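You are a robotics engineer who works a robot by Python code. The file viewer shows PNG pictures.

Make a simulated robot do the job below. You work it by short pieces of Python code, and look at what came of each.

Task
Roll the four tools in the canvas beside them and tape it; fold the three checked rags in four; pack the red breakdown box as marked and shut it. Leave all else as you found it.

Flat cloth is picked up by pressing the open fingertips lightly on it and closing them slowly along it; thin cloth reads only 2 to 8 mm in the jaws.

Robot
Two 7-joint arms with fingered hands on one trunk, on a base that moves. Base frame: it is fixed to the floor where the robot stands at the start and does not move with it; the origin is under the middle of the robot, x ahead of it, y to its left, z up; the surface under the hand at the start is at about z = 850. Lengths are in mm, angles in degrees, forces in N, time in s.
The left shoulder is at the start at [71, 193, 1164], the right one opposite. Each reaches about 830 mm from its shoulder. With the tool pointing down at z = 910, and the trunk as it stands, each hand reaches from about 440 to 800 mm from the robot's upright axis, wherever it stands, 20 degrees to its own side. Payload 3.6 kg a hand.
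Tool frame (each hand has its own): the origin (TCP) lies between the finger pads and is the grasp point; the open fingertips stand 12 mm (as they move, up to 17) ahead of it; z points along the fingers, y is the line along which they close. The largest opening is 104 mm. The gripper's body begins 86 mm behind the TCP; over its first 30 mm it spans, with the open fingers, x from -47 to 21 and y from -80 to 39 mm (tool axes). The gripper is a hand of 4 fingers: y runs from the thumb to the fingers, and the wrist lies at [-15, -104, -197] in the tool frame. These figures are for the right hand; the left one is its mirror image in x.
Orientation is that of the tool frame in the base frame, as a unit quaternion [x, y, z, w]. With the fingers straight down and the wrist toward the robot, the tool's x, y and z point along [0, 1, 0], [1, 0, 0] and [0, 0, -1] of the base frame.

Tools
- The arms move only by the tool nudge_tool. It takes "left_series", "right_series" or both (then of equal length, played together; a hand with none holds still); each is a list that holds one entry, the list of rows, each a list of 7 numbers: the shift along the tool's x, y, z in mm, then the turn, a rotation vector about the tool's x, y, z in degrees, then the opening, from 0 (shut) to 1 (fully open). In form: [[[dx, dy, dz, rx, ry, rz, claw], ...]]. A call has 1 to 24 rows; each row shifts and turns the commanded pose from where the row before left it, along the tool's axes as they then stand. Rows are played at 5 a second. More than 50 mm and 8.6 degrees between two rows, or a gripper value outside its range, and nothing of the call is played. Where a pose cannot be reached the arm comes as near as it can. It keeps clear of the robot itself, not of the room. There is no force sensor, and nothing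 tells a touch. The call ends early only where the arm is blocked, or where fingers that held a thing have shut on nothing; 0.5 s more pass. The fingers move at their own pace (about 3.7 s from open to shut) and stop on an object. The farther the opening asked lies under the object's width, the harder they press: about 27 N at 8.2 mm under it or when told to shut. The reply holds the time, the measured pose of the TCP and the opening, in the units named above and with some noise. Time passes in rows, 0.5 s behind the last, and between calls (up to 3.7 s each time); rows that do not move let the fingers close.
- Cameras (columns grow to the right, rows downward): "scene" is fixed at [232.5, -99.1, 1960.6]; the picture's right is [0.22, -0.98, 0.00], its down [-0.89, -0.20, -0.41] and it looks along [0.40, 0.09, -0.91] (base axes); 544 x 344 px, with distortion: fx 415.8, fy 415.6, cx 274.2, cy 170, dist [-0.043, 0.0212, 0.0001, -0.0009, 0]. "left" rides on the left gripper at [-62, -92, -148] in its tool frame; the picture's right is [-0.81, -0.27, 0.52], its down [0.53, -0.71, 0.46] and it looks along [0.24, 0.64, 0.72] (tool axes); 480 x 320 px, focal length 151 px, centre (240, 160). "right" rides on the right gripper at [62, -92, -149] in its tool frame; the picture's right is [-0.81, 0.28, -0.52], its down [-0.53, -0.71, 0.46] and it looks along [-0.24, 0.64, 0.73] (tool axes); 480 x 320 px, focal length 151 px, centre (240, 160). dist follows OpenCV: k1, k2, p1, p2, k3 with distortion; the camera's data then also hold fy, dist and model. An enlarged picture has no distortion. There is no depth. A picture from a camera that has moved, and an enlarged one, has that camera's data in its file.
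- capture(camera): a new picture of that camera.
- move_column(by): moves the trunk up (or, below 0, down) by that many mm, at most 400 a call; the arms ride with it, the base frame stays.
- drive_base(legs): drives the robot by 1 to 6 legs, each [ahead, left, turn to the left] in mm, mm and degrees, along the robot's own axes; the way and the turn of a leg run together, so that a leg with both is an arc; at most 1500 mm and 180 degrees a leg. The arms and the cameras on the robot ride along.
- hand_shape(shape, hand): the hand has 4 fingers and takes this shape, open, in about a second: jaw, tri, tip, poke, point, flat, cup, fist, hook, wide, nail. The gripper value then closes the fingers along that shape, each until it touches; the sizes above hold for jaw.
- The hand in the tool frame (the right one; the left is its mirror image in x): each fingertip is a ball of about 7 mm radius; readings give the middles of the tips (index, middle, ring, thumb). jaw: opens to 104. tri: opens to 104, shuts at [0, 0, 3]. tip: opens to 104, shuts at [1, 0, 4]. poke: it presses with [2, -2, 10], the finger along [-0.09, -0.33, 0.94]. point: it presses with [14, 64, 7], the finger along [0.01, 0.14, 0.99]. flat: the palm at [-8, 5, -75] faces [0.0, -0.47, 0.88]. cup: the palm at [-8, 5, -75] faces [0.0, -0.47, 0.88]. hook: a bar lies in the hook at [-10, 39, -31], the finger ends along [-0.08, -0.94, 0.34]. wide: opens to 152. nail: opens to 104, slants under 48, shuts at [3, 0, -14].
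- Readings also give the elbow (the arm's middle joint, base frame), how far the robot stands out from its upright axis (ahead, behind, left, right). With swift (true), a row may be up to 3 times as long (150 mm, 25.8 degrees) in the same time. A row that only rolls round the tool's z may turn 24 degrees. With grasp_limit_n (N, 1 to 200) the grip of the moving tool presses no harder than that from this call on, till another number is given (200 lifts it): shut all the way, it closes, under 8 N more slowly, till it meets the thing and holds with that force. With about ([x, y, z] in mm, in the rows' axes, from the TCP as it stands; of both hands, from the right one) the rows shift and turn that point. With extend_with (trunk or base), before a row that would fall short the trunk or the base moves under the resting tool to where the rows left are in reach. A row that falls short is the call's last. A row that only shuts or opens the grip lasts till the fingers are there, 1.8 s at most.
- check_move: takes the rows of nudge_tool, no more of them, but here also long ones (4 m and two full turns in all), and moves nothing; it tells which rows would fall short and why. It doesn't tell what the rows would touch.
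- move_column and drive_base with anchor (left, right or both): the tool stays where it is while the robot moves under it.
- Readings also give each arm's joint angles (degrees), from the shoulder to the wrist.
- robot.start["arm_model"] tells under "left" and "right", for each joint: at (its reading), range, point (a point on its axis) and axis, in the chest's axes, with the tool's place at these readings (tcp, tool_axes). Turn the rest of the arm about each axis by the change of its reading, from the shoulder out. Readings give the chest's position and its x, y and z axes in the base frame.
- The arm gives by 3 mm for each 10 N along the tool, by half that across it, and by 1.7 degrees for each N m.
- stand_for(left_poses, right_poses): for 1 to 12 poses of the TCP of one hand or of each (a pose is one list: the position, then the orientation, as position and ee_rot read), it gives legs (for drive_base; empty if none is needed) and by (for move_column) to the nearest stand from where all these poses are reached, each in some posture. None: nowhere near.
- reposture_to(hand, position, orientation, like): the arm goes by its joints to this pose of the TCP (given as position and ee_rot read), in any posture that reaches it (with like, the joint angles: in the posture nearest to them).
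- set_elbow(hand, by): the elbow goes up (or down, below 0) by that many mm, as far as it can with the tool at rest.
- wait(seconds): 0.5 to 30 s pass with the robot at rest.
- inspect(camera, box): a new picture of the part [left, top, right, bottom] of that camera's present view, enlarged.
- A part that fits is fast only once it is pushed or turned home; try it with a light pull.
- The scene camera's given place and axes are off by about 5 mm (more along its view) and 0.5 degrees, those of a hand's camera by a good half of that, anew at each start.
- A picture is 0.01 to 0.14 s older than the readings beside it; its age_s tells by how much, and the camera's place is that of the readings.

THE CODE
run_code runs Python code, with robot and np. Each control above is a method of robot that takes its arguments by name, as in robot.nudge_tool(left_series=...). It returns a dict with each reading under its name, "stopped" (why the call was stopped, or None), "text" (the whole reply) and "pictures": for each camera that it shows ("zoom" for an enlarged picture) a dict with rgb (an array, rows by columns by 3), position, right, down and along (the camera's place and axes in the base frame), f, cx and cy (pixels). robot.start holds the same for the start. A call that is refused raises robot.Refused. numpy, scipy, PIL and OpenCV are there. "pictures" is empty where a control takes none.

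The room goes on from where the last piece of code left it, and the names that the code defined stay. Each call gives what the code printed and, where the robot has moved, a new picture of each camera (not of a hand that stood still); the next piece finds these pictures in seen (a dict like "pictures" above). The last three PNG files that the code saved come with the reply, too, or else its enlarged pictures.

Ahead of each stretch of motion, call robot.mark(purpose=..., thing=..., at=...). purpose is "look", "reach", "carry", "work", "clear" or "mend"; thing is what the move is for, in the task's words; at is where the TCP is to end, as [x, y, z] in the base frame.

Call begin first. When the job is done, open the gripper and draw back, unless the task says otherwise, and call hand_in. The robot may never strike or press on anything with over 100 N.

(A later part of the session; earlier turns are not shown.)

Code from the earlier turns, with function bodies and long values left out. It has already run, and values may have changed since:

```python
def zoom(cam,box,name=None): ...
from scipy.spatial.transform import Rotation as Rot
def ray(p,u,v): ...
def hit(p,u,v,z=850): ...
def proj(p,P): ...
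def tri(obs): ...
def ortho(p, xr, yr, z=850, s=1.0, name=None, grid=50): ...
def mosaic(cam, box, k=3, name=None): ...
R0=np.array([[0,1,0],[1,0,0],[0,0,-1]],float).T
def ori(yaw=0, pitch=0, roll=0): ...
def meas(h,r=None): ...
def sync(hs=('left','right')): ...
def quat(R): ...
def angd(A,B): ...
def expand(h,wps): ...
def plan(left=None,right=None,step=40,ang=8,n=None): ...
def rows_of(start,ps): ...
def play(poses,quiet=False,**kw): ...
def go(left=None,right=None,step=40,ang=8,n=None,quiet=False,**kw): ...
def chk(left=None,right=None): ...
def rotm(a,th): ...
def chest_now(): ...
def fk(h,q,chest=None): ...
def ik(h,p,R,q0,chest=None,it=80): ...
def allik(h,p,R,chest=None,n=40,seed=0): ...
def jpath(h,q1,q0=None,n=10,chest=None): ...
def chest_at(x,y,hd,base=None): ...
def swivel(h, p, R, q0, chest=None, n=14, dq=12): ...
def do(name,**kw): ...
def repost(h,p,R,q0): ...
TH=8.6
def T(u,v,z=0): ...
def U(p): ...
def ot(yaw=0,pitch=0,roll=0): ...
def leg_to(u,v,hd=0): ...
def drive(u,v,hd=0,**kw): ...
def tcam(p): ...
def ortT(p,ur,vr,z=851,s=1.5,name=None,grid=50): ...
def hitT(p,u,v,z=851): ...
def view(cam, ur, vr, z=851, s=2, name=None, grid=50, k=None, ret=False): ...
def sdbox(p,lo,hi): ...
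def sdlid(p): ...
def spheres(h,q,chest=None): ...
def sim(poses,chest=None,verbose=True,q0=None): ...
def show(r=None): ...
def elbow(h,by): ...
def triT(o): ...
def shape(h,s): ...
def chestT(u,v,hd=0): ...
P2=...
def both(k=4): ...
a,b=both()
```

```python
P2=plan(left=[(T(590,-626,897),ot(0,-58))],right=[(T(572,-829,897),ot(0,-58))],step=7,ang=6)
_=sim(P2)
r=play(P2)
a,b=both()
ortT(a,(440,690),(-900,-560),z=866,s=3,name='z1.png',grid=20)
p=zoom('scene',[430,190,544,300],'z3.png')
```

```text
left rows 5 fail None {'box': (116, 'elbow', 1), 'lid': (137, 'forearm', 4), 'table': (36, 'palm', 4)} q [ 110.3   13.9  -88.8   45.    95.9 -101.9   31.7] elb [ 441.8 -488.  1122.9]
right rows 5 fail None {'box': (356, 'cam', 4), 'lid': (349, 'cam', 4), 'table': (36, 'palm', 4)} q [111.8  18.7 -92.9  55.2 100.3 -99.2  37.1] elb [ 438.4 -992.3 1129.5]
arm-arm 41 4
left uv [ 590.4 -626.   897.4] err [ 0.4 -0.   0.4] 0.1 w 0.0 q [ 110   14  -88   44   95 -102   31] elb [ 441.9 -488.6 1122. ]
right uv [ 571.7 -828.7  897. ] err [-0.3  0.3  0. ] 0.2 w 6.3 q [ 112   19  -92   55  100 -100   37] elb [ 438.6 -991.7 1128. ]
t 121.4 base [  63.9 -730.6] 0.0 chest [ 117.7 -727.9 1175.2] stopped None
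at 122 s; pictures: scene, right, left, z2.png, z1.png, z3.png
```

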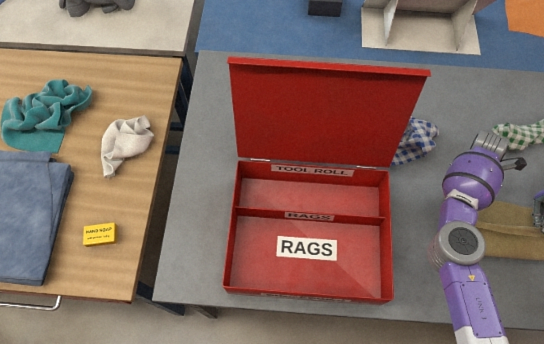

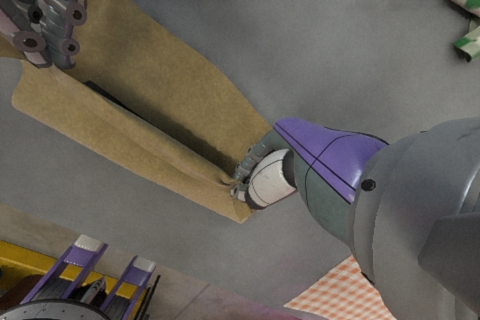

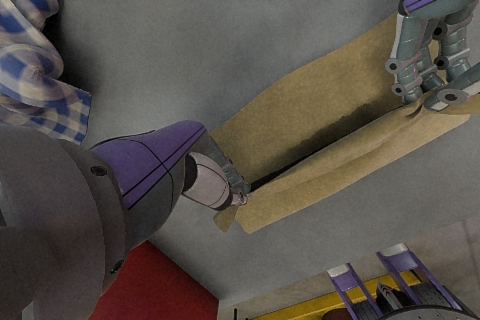

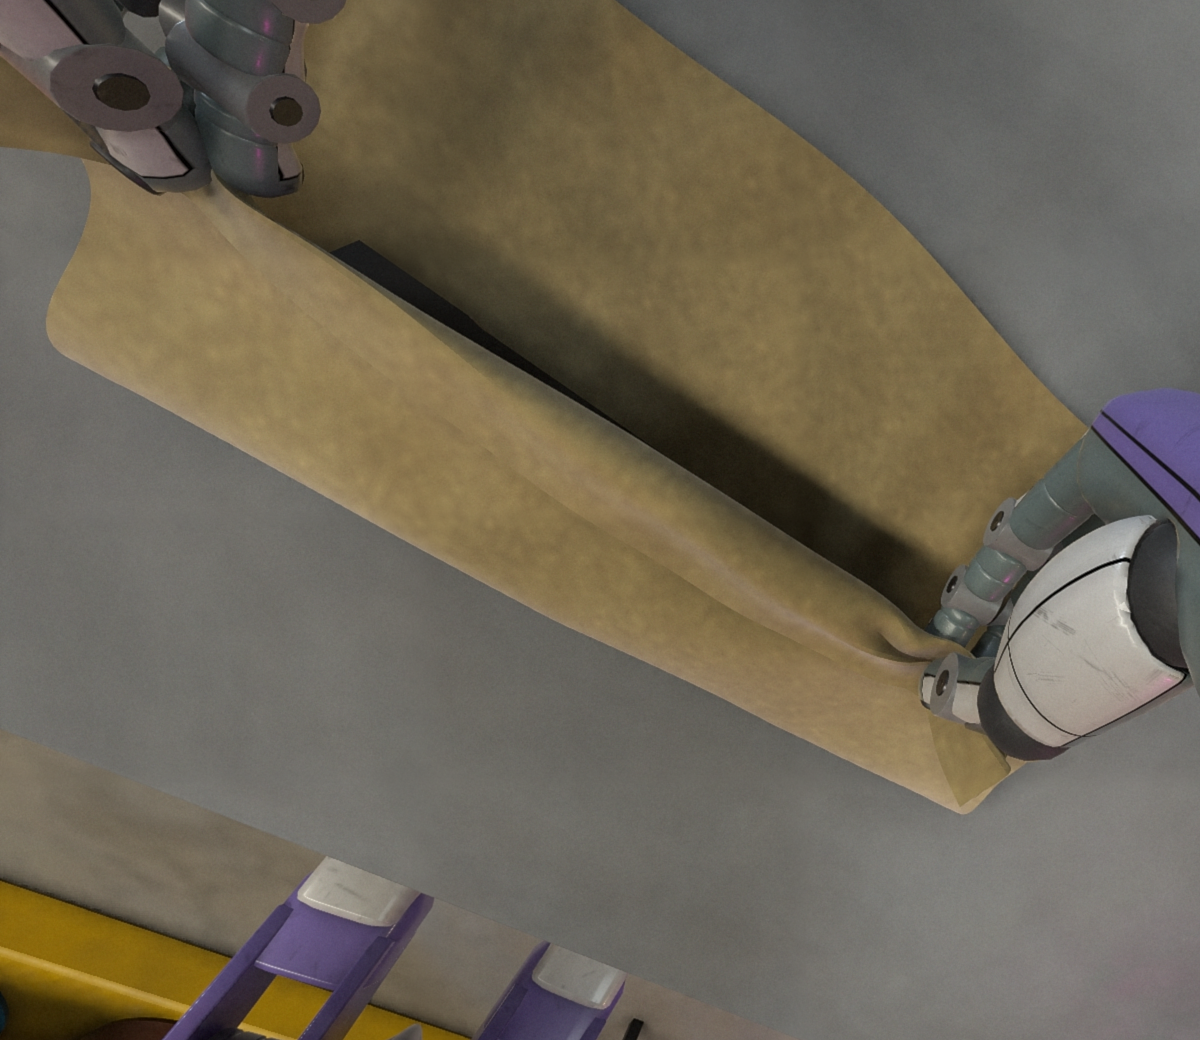

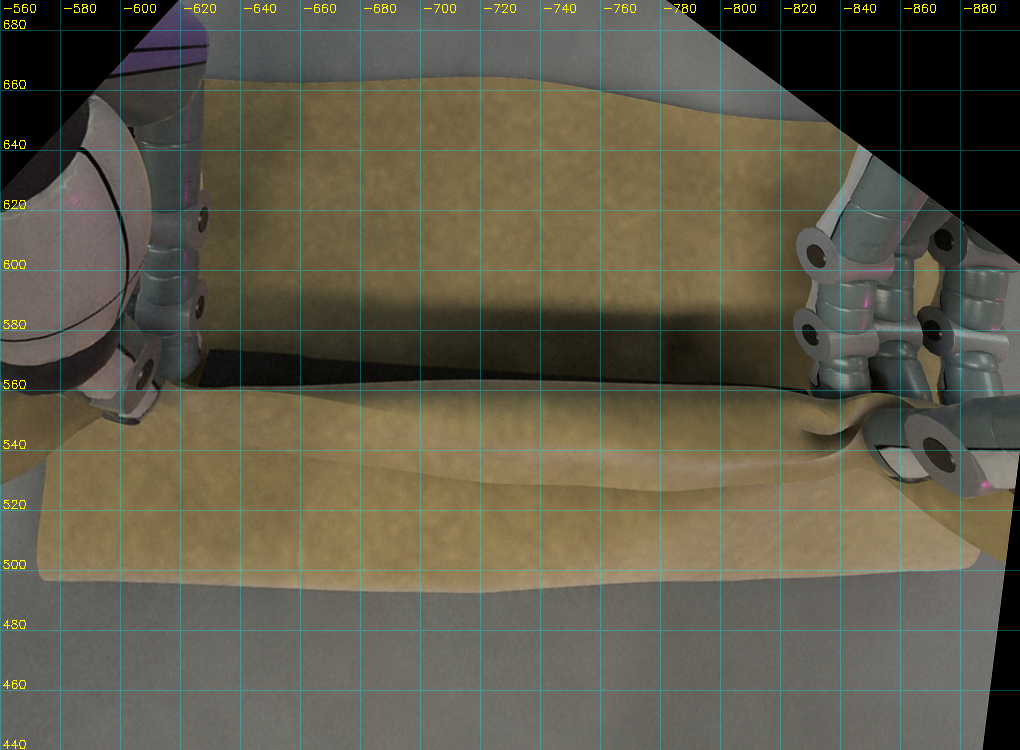

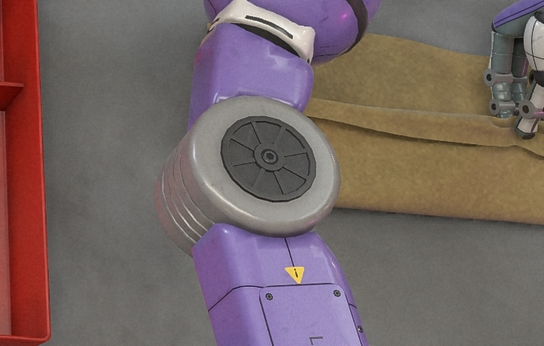

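```python
P2=plan(left=[(T(592,-626,893),),(T(596,-626,886),)],right=[(T(574,-829,898),None,0.25),(T(600,-829,905),None,0.3)],n=[5,3])
_=sim(P2)
r=play(P2)
a,b=both()
p=zoom('scene',[430,190,544,300],'z3.png')
```

```text
left rows 8 fail None {'box': (122, 'elbow', 0), 'lid': (137, 'forearm', 5), 'table': (25, 'palm', 7)} q [ 109.3   11.6  -88.7   39.8   94.7 -101.4   28.8] elb [ 442.8 -500.9 1117.5]
right rows 8 fail None {'box': (356, 'cam', 0), 'lid': (346, 'cam', 7), 'table': (36, 'palm', 1)} q [ 112.5   11.2  -92.8   38.9   99.3 -101.7   28.3] elb [ 445.6 -952.2 1132.8]
arm-arm 40 6
left uv [ 595.7 -626.4  885.5] err [-0.3 -0.4 -0.5] 0.2 w 0.0 q [ 109   12  -88   40   94 -101   29] elb [ 443.1 -500.8 1117. ]
right uv [ 599.6 -828.9  905.4] err [-0.4  0.1  0.4] 0.2 w 31.9 q [ 112   11  -92   39   99 -102   29] elb [ 445.6 -952.3 1132. ]
t 124.9 base [  63.8 -730.6] 0.0 chest [ 117.8 -727.8 1175.2] stopped None
at 125 s; pictures: scene, right, left, z1.png, z2.png, z3.png
```

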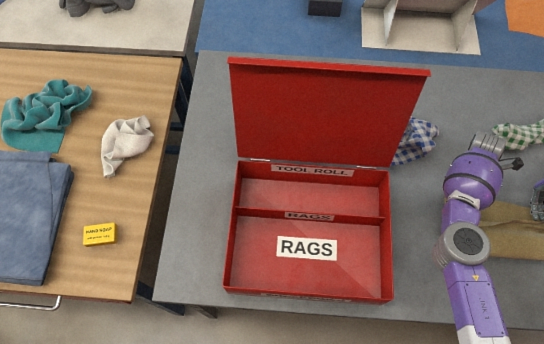

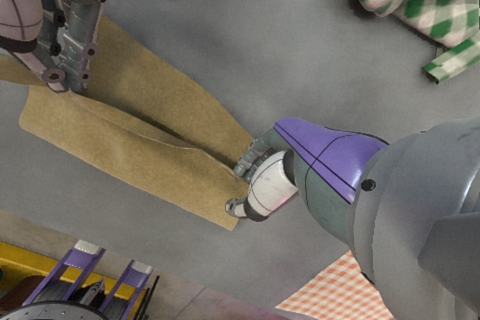

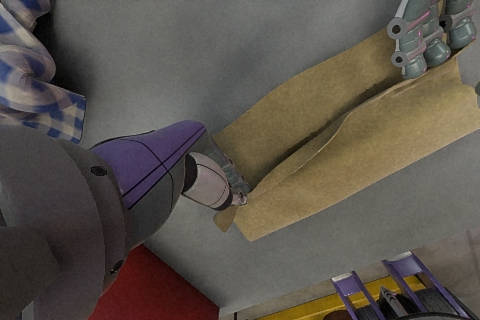

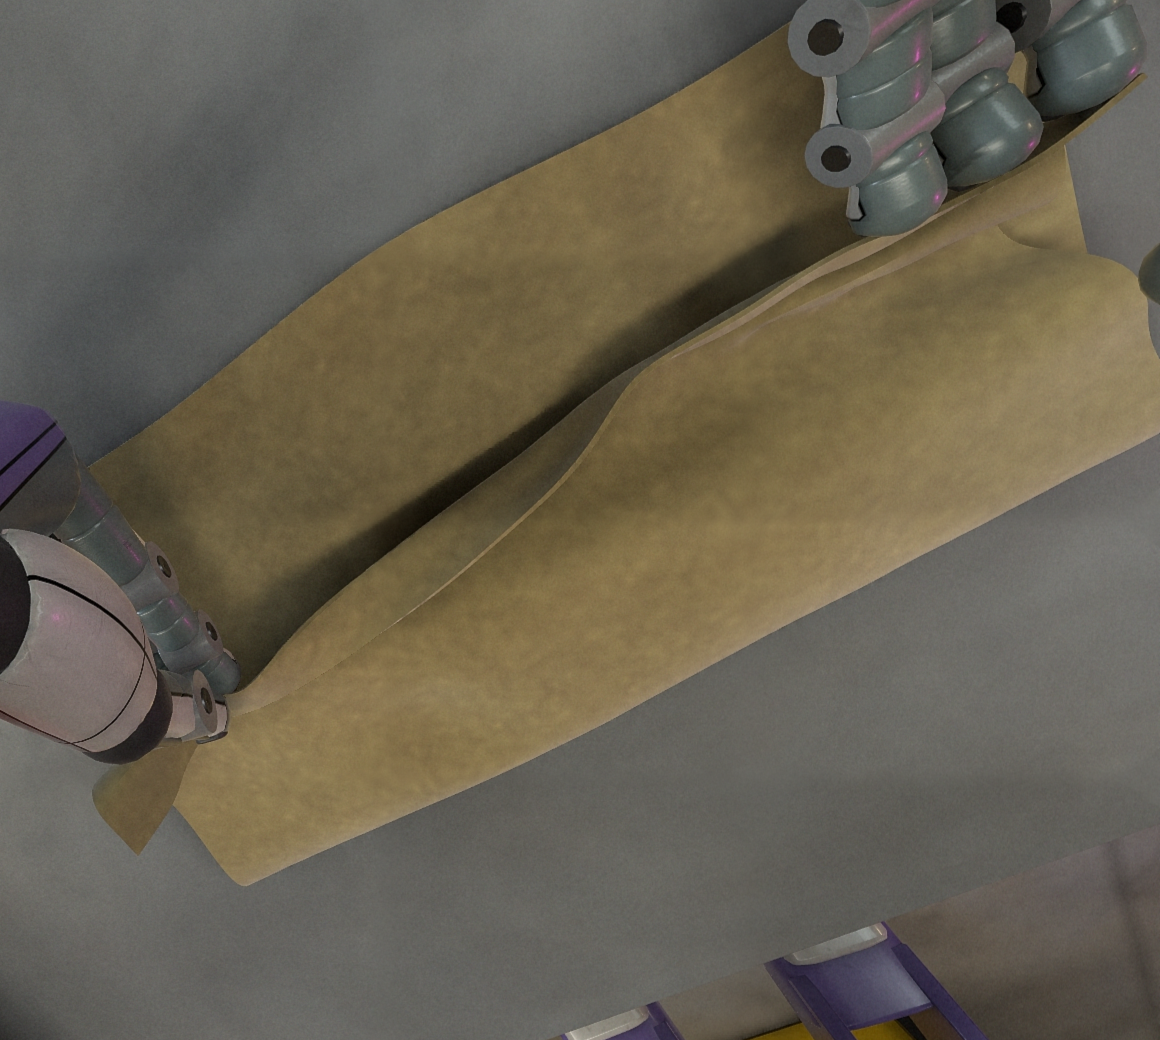

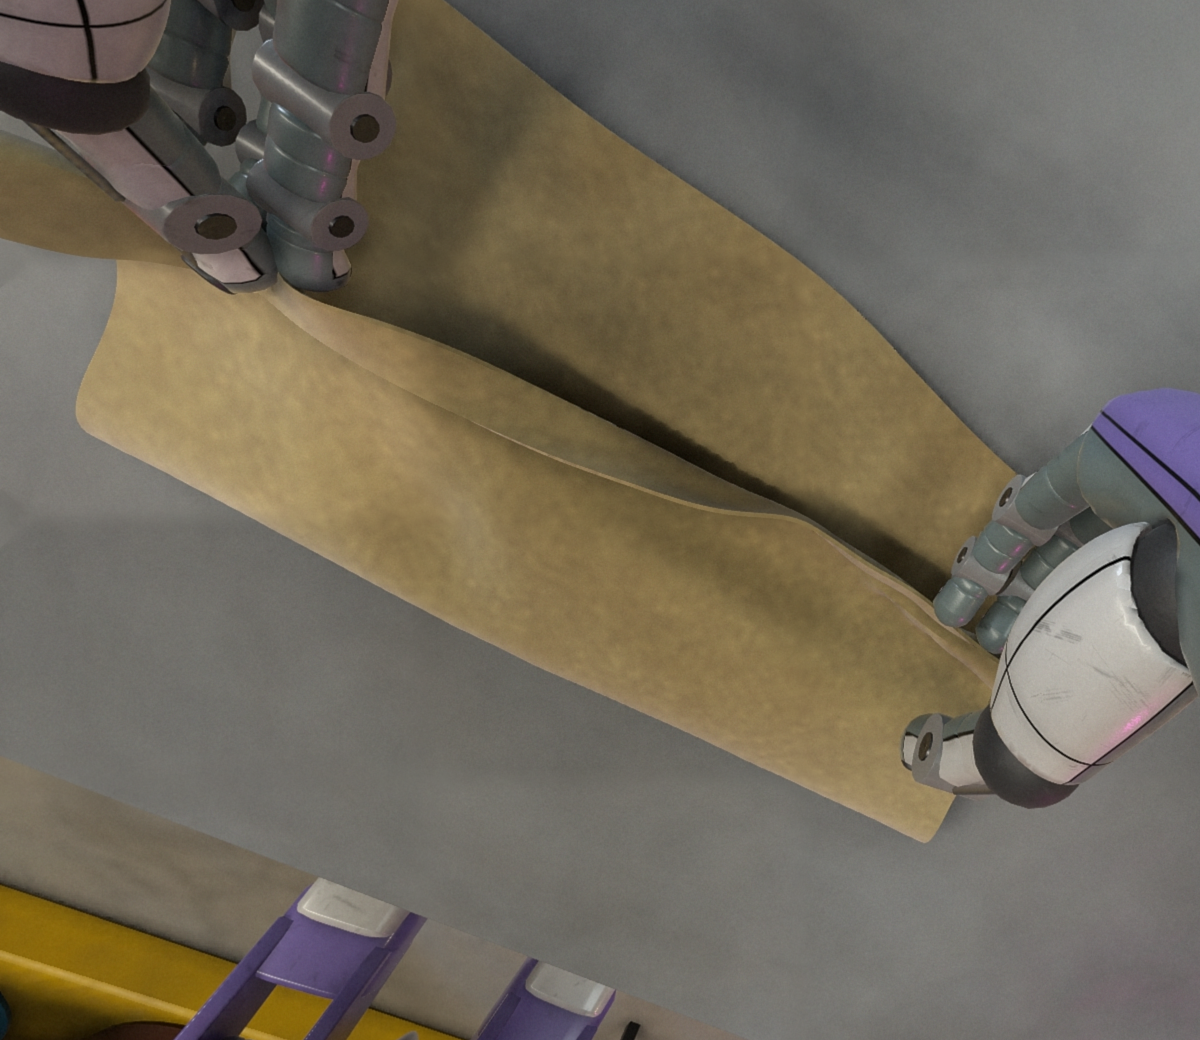

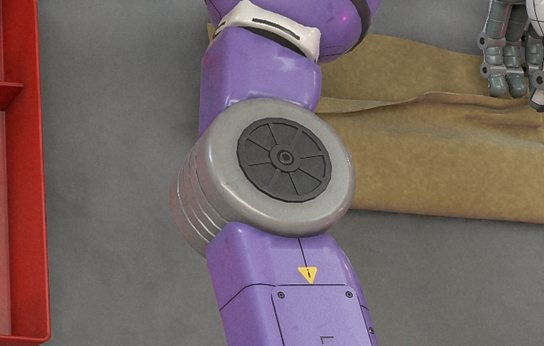

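```python
P2=plan(left=[(T(598,-626,890),ot(0,-55),0.25),(T(628,-626,900),ot(0,-42),0.3),(T(640,-628,925),ot(0,-25),0.4)],right=[(T(608,-829,903),ot(0,-55),0.3),(T(630,-829,903),ot(0,-42),0.3),(T(640,-829,925),ot(0,-25),0.4)],n=[5,3,3])
_=sim(P2)
r=play(P2)
a,b=both()
ortT(a,(440,690),(-900,-560),z=866,s=3,name='z1.png',grid=20)
p=zoom('scene',[430,190,544,300],'z3.png')
```

```text
left rows 11 fail None {'box': (119, 'elbow', 4), 'lid': (137, 'forearm', 5), 'table': (26, 'palm', 0)} q [115.5  28.8 -88.8  79.2  78.3 -81.8  51. ] elb [ 422.2 -410.2 1152.2]
right rows 11 fail None {'box': (358, 'cam', 0), 'lid': (346, 'cam', 0), 'table': (44, 'palm', 0)} q [118.6  29.2 -93.7  79.4  81.5 -78.9  51.5] elb [  422.5 -1046.5  1165. ]
arm-arm 37 10
left uv [ 639.8 -628.2  925.1] err [-0.2 -0.2  0.1] 0.2 w 40.3 q [116  29 -89  79  79 -81  51] elb [ 422.5 -409.8 1155. ]
right uv [ 639.4 -828.6  925.9] err [-0.6  0.4  0.9] 0.2 w 41.2 q [120  29 -96  79  83 -77  52] elb [  422.3 -1045.9  1172. ]
t 128.6 base [  63.8 -730.6] 0.0 chest [ 117.5 -727.8 1176.9] stopped None
at 129 s; pictures: scene, right, left, z2.png, z1.png, z3.png
```

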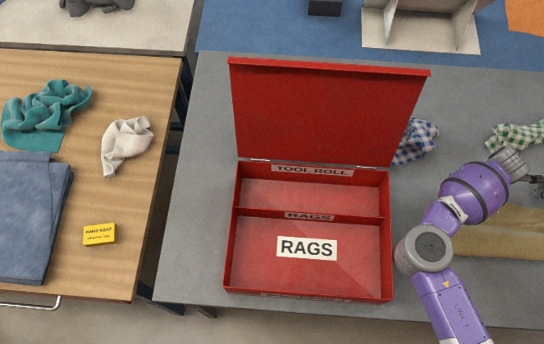

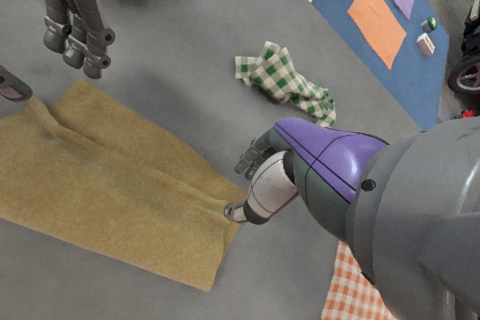

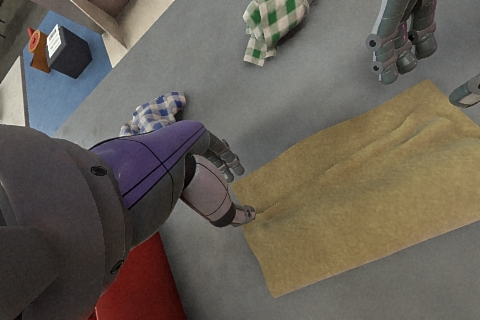

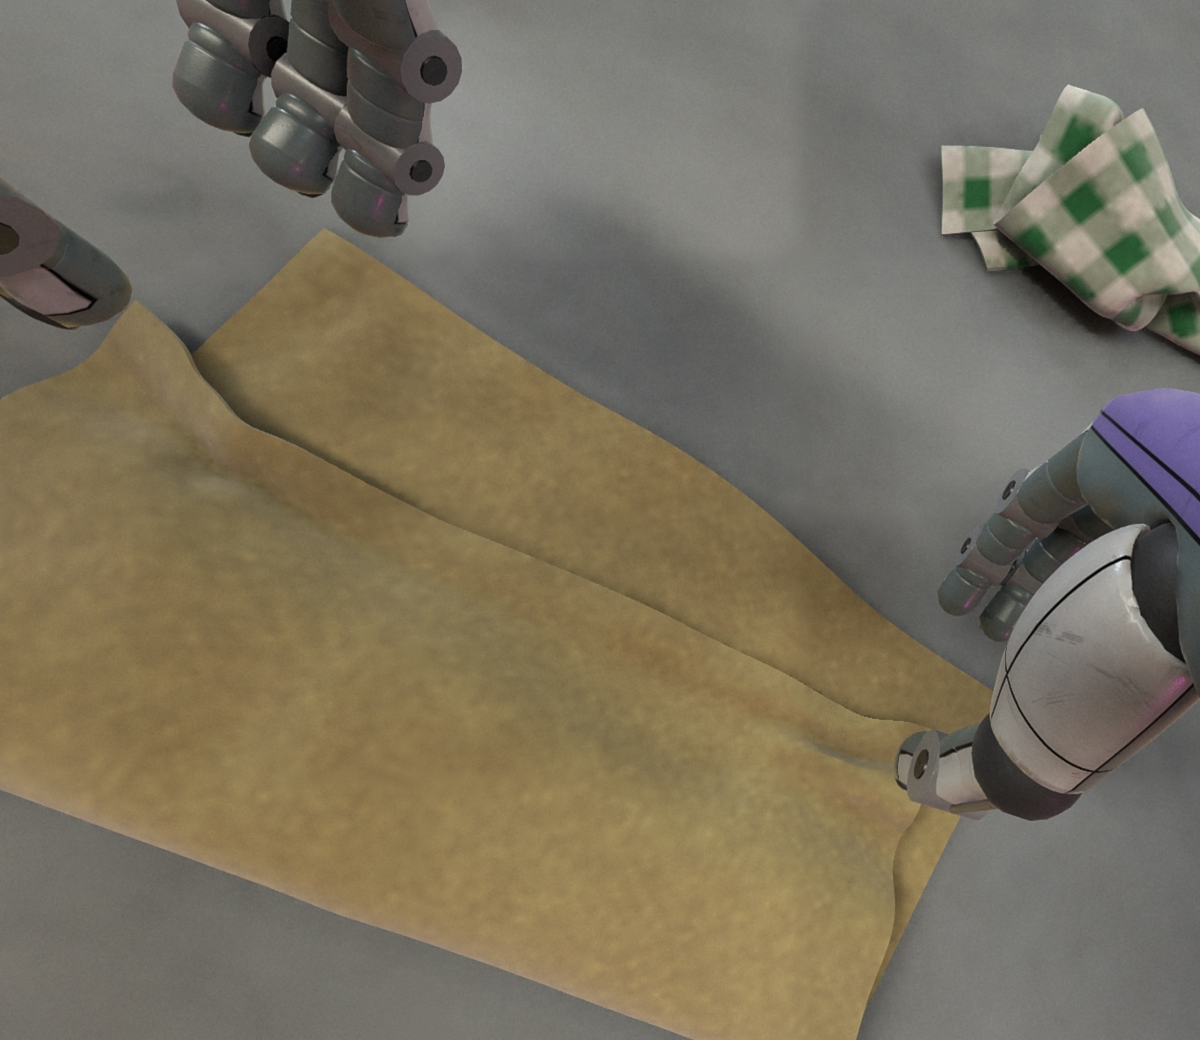

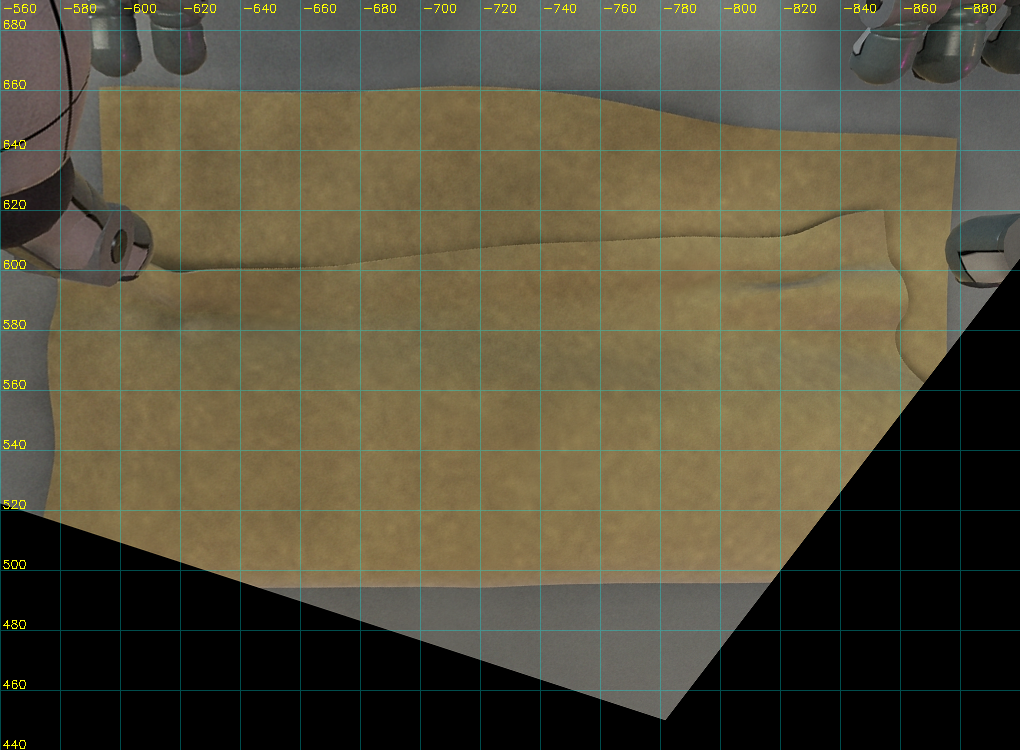

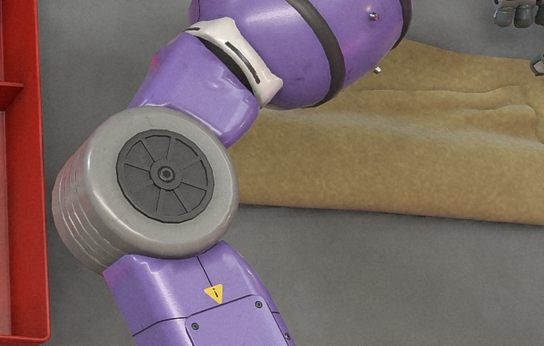

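```python
def tcp_for(pt_tool,target,R): return np.array(target,float)-R@np.array(pt_tool,float)
def ot2(yaw=0,pitch=0,lean=0):
    # lean first (about the pinch line), then pitch about the level axis
    return Rot.from_euler('z',yaw+TH,degrees=True).as_matrix()@R0@Rot.from_euler('x',-pitch,degrees=True).as_matrix()@Rot.from_euler('y',lean,degrees=True).as_matrix()
RL=ot2(-2,-25,-7);RR=ot2(-2,-25,7)
mL=np.array([11,27.5,4]);mR=np.array([-11,27.5,4])
def fL(u,z): return (tcp_for(mL,T(u,-648,z),RL),RL,0.4)
def fR(u,z): return (tcp_for(mR,T(u,-808,z),RR),RR,0.4)
robot.mark(purpose='work',thing='canvas roll',at=fR(525,882)[0].tolist())
P2=plan(left=[fL(569,905),fL(568,889),fL(568,882)],right=[fR(558,905),fR(557,889),fR(557,882)],step=[30,10,4])
_=sim(P2)
r=play(P2)
a,b=both()
ortT(a,(440,690),(-900,-560),z=866,s=3,name='z1.png',grid=20)
```

```text
left rows 8 fail None {'box': (103, 'forearm', 7), 'lid': (171, 'forearm', 0), 'table': (66, 'palm', 7)} q [110.9  38.3 -89.7 105.5  74.5 -77.3  70. ] elb [ 395.6 -364.4 1134.4]
right rows 8 fail None {'box': (348, 'cam', 7), 'lid': (361, 'cam', 0), 'table': (66, 'palm', 7)} q [116.8  39.  -97.4 108.7  76.1 -73.6  77.9] elb [  396.3 -1093.7  1157.6]
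arm-arm 13 7
left uv [ 545.2 -657.7  898. ] err [ 0.2 -0.1 -0.4] 0.2 w 40.3 q [112  38 -90 105  75 -77  70] elb [ 396.8 -365.4 1135. ]
right uv [ 534.1 -796.6  899.8] err [-0.6  0.2  1.4] 0.2 w 41.2 q [117  39 -96 109  76 -75  78] elb [  396.9 -1093.7  1155. ]
t 130.6 base [  63.8 -730.6] 0.0 chest [ 117.9 -727.7 1174.7] stopped None
at 131 s; pictures: scene, right, left, z2.png, z1.png
```

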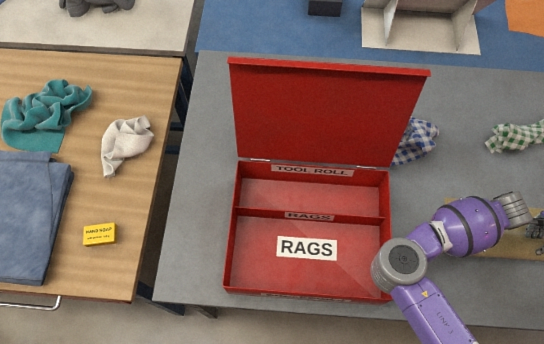

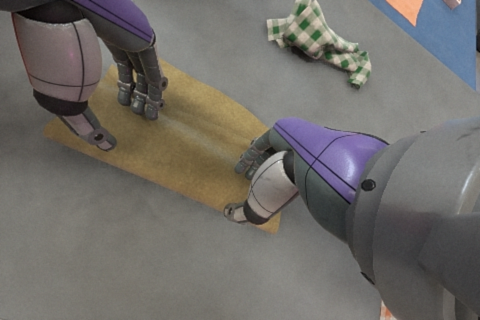

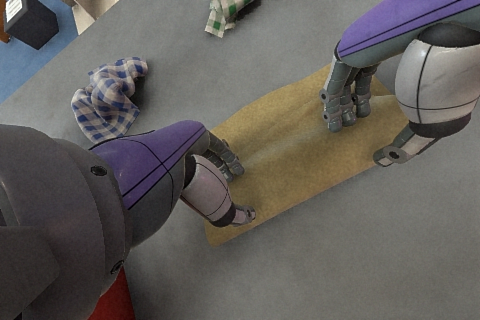

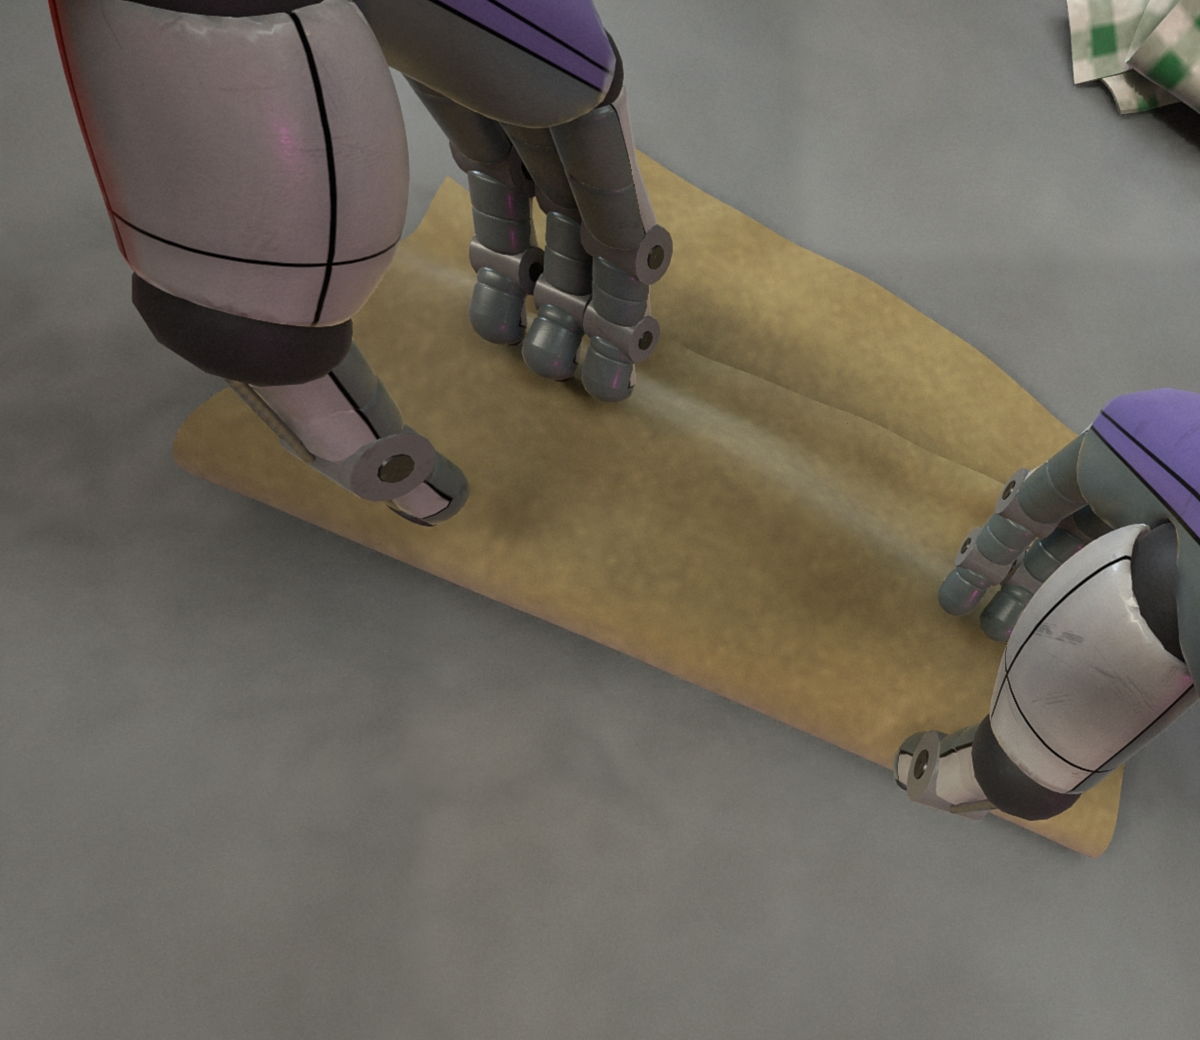

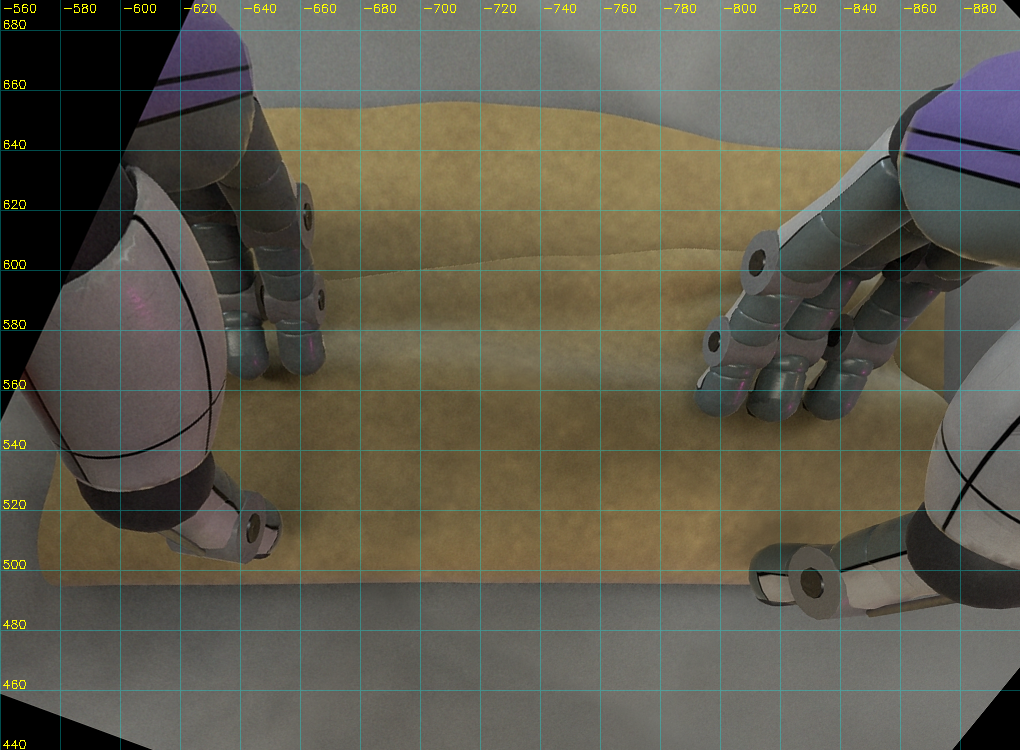

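```python
r=go(left=[fL(566,880),fL(552,882),fL(538,880.5)],right=[fR(556,882),fR(540,883.3),fR(523,881.5)],step=5)
a,b=both()
ortT(a,(440,690),(-900,-560),z=866,s=3,name='z1.png',grid=20)
```

```text
left uv [ 514.9 -657.6  897. ] err [-0.1  0.   0.1] 0.2 w 42.0 q [112  41 -91 113  74 -78  75] elb [ 388.4 -354.1 1136. ]
right uv [ 499.9 -796.6  898.8] err [-0.8  0.2  0.9] 0.2 w 41.2 q [116  41 -97 117  74 -76  84] elb [  388.2 -1104.5  1154. ]
t 133.2 base [  63.8 -730.6] 0.0 chest [ 117.7 -727.8 1175.8] stopped None
at 133 s; pictures: scene, right, left, z2.png, z1.png
```

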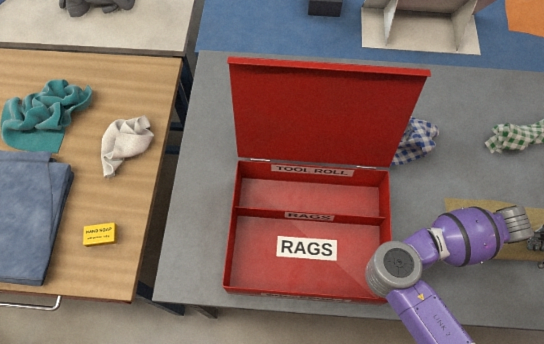

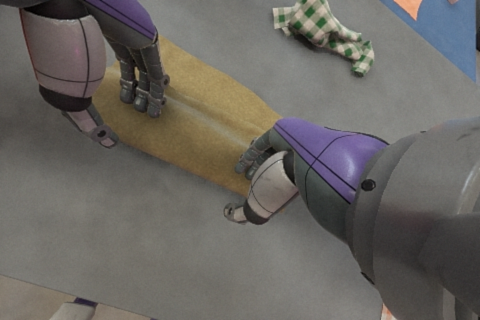

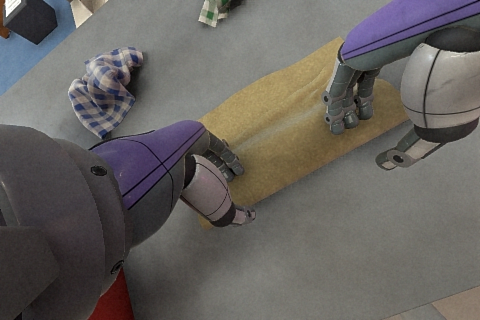

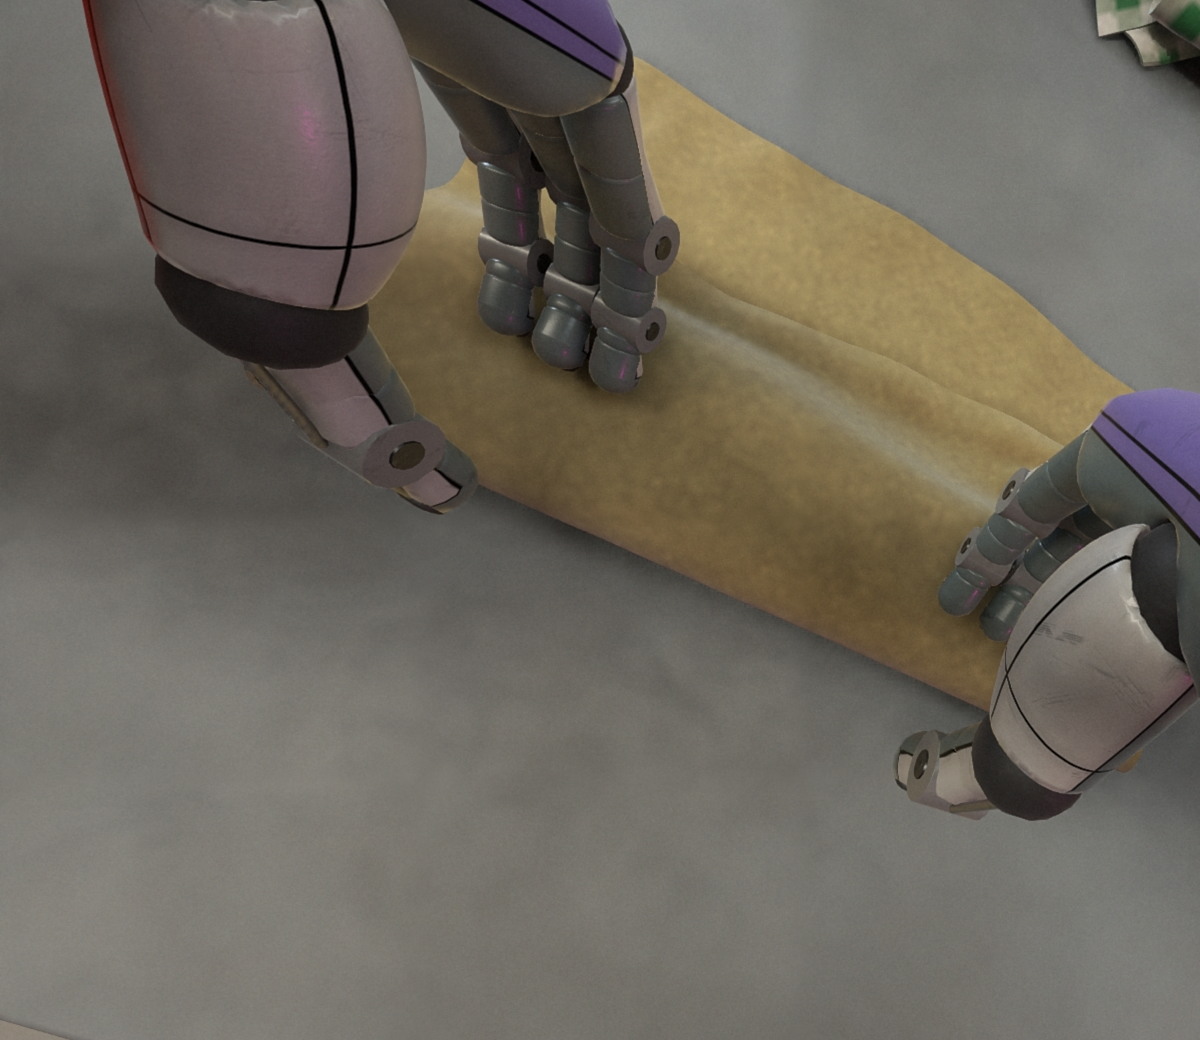

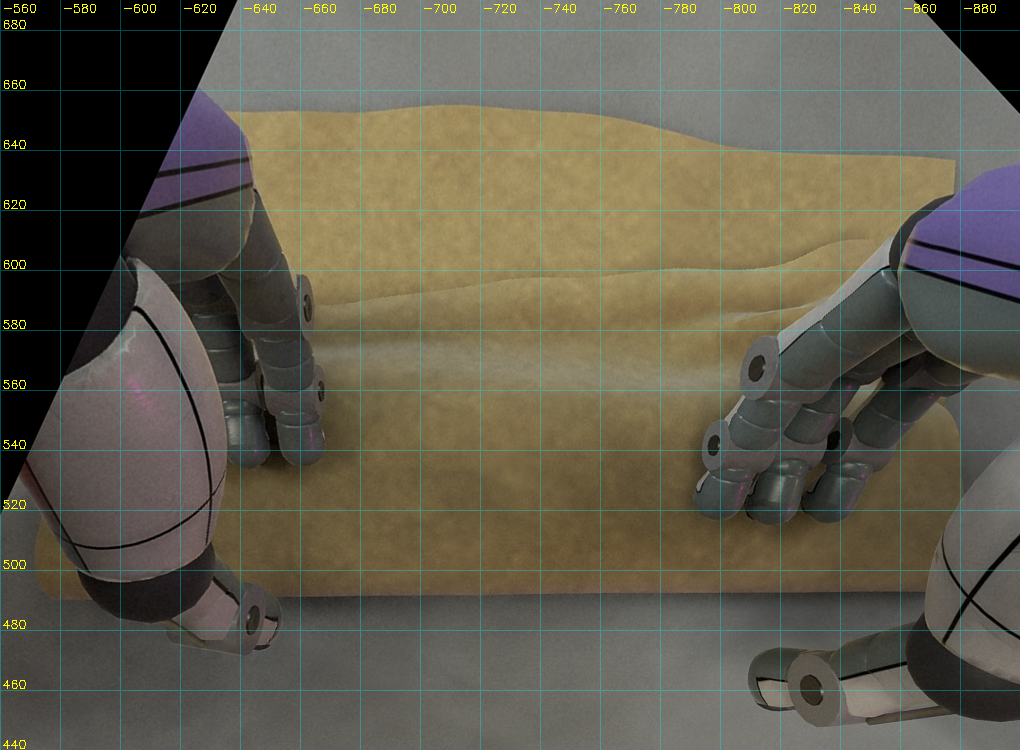

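```python
robot.mark(purpose='reach',thing='canvas, far edge',at=T(630,-775,860).tolist())
RL=ot(-12,0.8);RR=ot(12,0.8)
P2=plan(left=[(T(525,-657,922),ot2(-4,-20,-6),0.4),(T(633,-648,895),RL,0.42)],right=[(T(510,-795,922),ot2(2,-20,6),0.4),(T(630,-778,895),RR,0.33)],step=28)
_=sim(P2)
r=play(P2)
r=drive(-55,-730,anchor='both')
VL=view('left',(470,700),(-900,-560),z=853,s=3,name='o1.png',grid=20)
VR=view('right',(470,700),(-900,-560),z=853,s=3,name='o2.png',grid=20)
```

```text
left rows 6 fail None {'box': (92, 'forearm', 5), 'lid': (202, 'forearm', 5), 'table': (77, 'palm', 5)} q [110.8  39.2 -94.3 105.4  47.9 -63.4  65.2] elb [ 392.5 -360.2 1130.5]
right rows 6 fail None {'box': (324, 'cam', 5), 'lid': (355, 'palm', 5), 'table': (77, 'palm', 5)} q [ 115.3   34.4 -100.1  104.6   48.4  -62.8   71.2] elb [  408.8 -1072.6  1147.2]
arm-arm 6 3
left uv [ 633.7 -648.   894.8] err [ 0.7 -0.  -0.2] 0.3 w 43.0 q [111  39 -95 105  48 -63  65] elb [ 393.5 -360.9 1132. ]
right uv [ 629.  -777.2  895.6] err [-1.   0.8  0.6] 0.5 w 34.9 q [ 116   34 -101  105   49  -62   71] elb [  409.4 -1071.3  1150. ]
t 134.9 base [  63.9 -730.6] 0.0 chest [ 117.9 -727.8 1175.6] stopped None
leg [-118.9    0.6    0. ]
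left uv [ 630.7 -647.5  895.2] err [0. 0. 0.] 0.0 w 43.0 q [111  25 -92  70  61 -53  42] elb [ 307.2 -429.8 1129. ]
right uv [ 626.7 -777.8  895.7] err [0. 0. 0.] 0.0 w 34.9 q [114  22 -98  69  63 -51  48] elb [  315.  -1006.4  1142. ]
t 138.2 base [ -60.5 -725.9] 0.2 chest [  -3.4 -727.1 1175.4] stopped None
base uv [ -60.5 -725.9    0. ] 0.20000000000000107
at 138 s; pictures: scene, right, left, o1.png, o2.png
```

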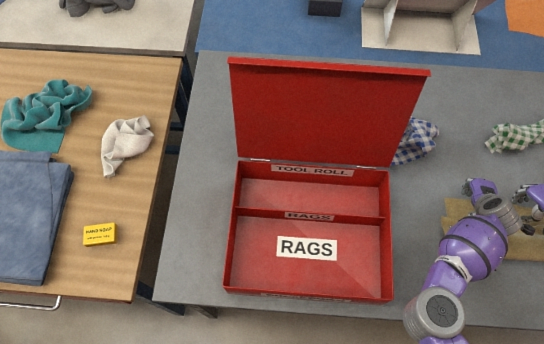

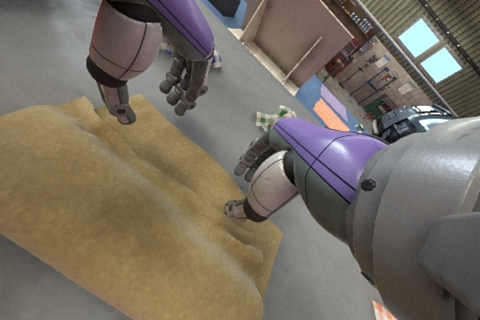

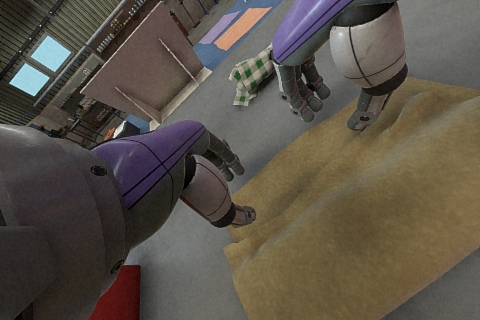

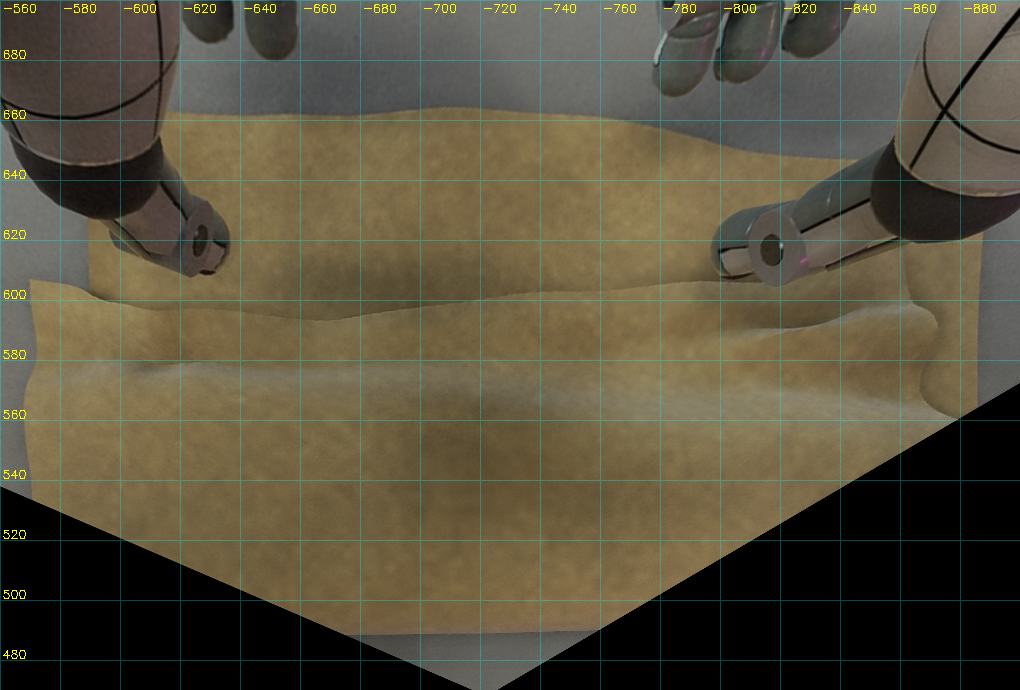

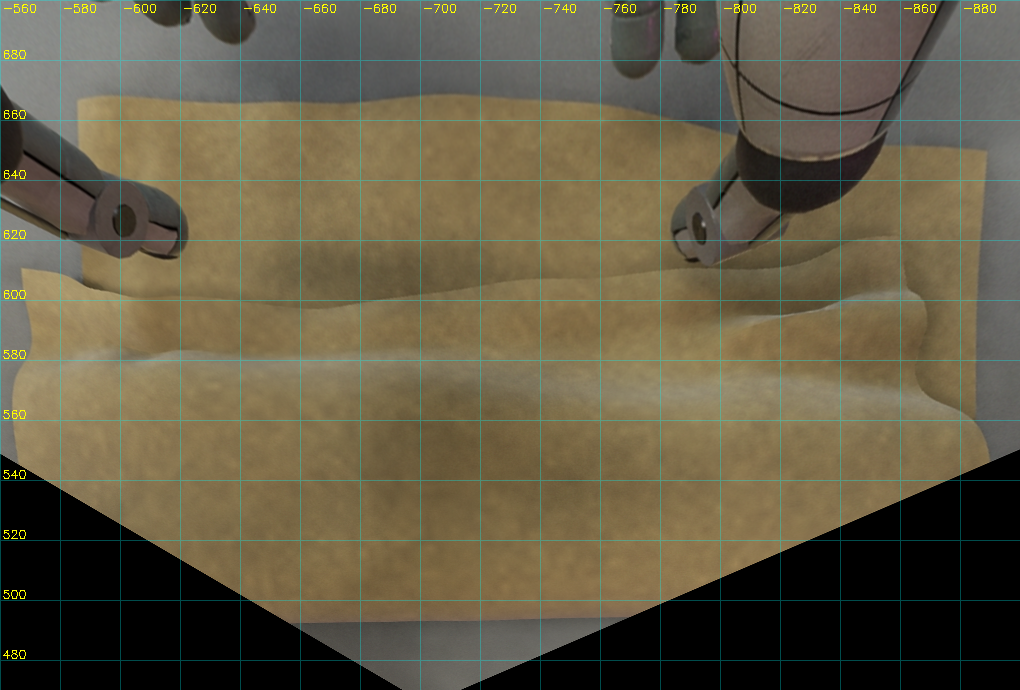

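```python
r=go(left=[(T(631,-640,871),RL,0.41),(T(631,-640,859.5),)],right=[(T(634.5,-772,871),RR,0.33),(T(634.5,-772,859.5),)],n=[2,3])
robot.mark(purpose='work',thing='canvas, far edge',at=T(620,-774,860).tolist())
r=go(left=[(T(623,-638,859.5),None,0.18)],right=[(T(628,-773,859.5),None,0.14)],n=[5])
p=zoom('left',[190,130,340,230],'z1.png');p=zoom('right',[140,130,290,230],'z2.png')
```

```text
left uv [ 630.8 -639.8  862.2] err [-0.2  0.2  2.7] 0.3 w 43.0 q [108  25 -92  67  59 -49  42] elb [ 304.1 -430.3 1111. ]
right uv [ 634.7 -771.8  863. ] err [0.2 0.2 3.5] 0.1 w 35.1 q [111  18 -98  63  61 -48  46] elb [ 316.6 -989.5 1121.1]
t 139.6 base [ -60.6 -725.9] 0.2 chest [  -4.3 -727.  1175.5] stopped None
left uv [ 623.1 -638.3  860.5] err [ 0.1 -0.3  1. ] 0.2 w 14.7 q [108  26 -92  70  58 -50  44] elb [ 301.3 -421.8 1110. ]
right uv [ 628.8 -772.8  861.3] err [0.8 0.2 1.8] 0.2 w 13.4 q [111  20 -98  66  59 -48  49] elb [ 315.6 -996.4 1121. ]
t 141.1 base [ -60.5 -725.9] 0.2 chest [  -3.7 -727.  1175.4] stopped None
at 142 s; pictures: scene, right, left, z1.png, z2.png
```

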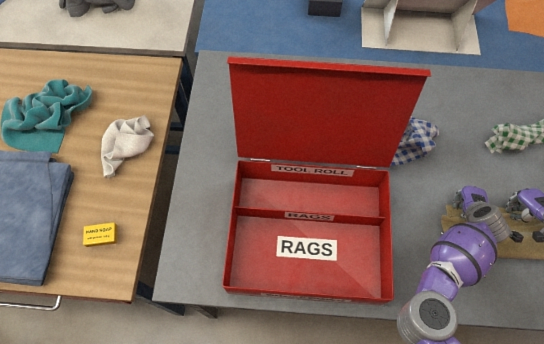

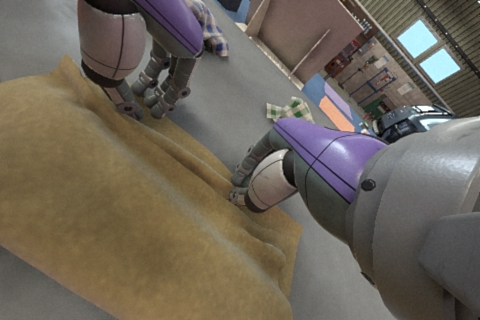

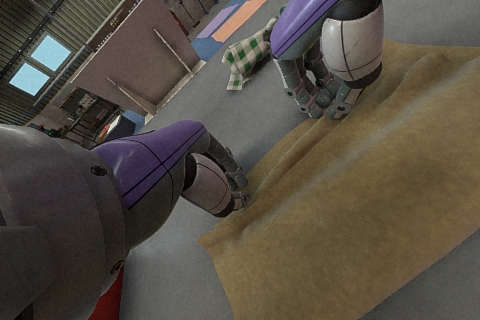

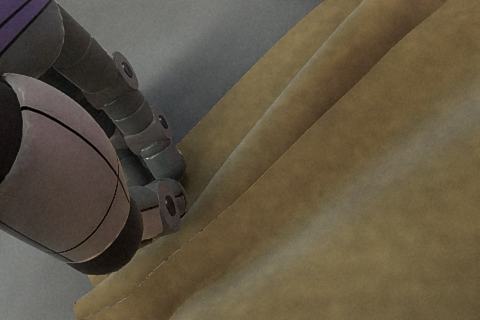

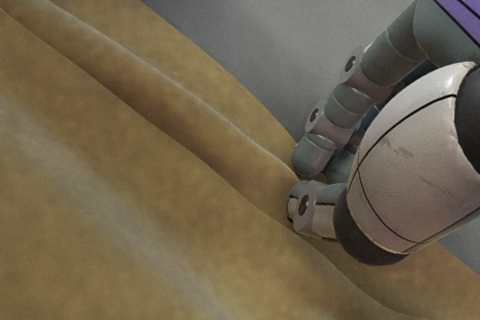

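```python
print(r['left_fingertips'],r['right_fingertips'])
p=zoom('left',[280,70,370,140],'z1.png');p=zoom('right',[100,70,200,140],'z2.png');p=zoom('right',[205,165,265,215],'z3.png')
```

```text
[[-6.0, 9.6, 2.0], [10.0, 12.7, 1.9], [28.3, 11.4, 0.1], [-0.7, -4.0, -1.7]] [[6.4, 9.6, 2.6], [-10.9, 10.6, 2.3], [-27.4, 10.0, 1.2], [2.5, -3.1, -0.9]]
at 142 s; pictures: z1.png, z2.png, z3.png
```

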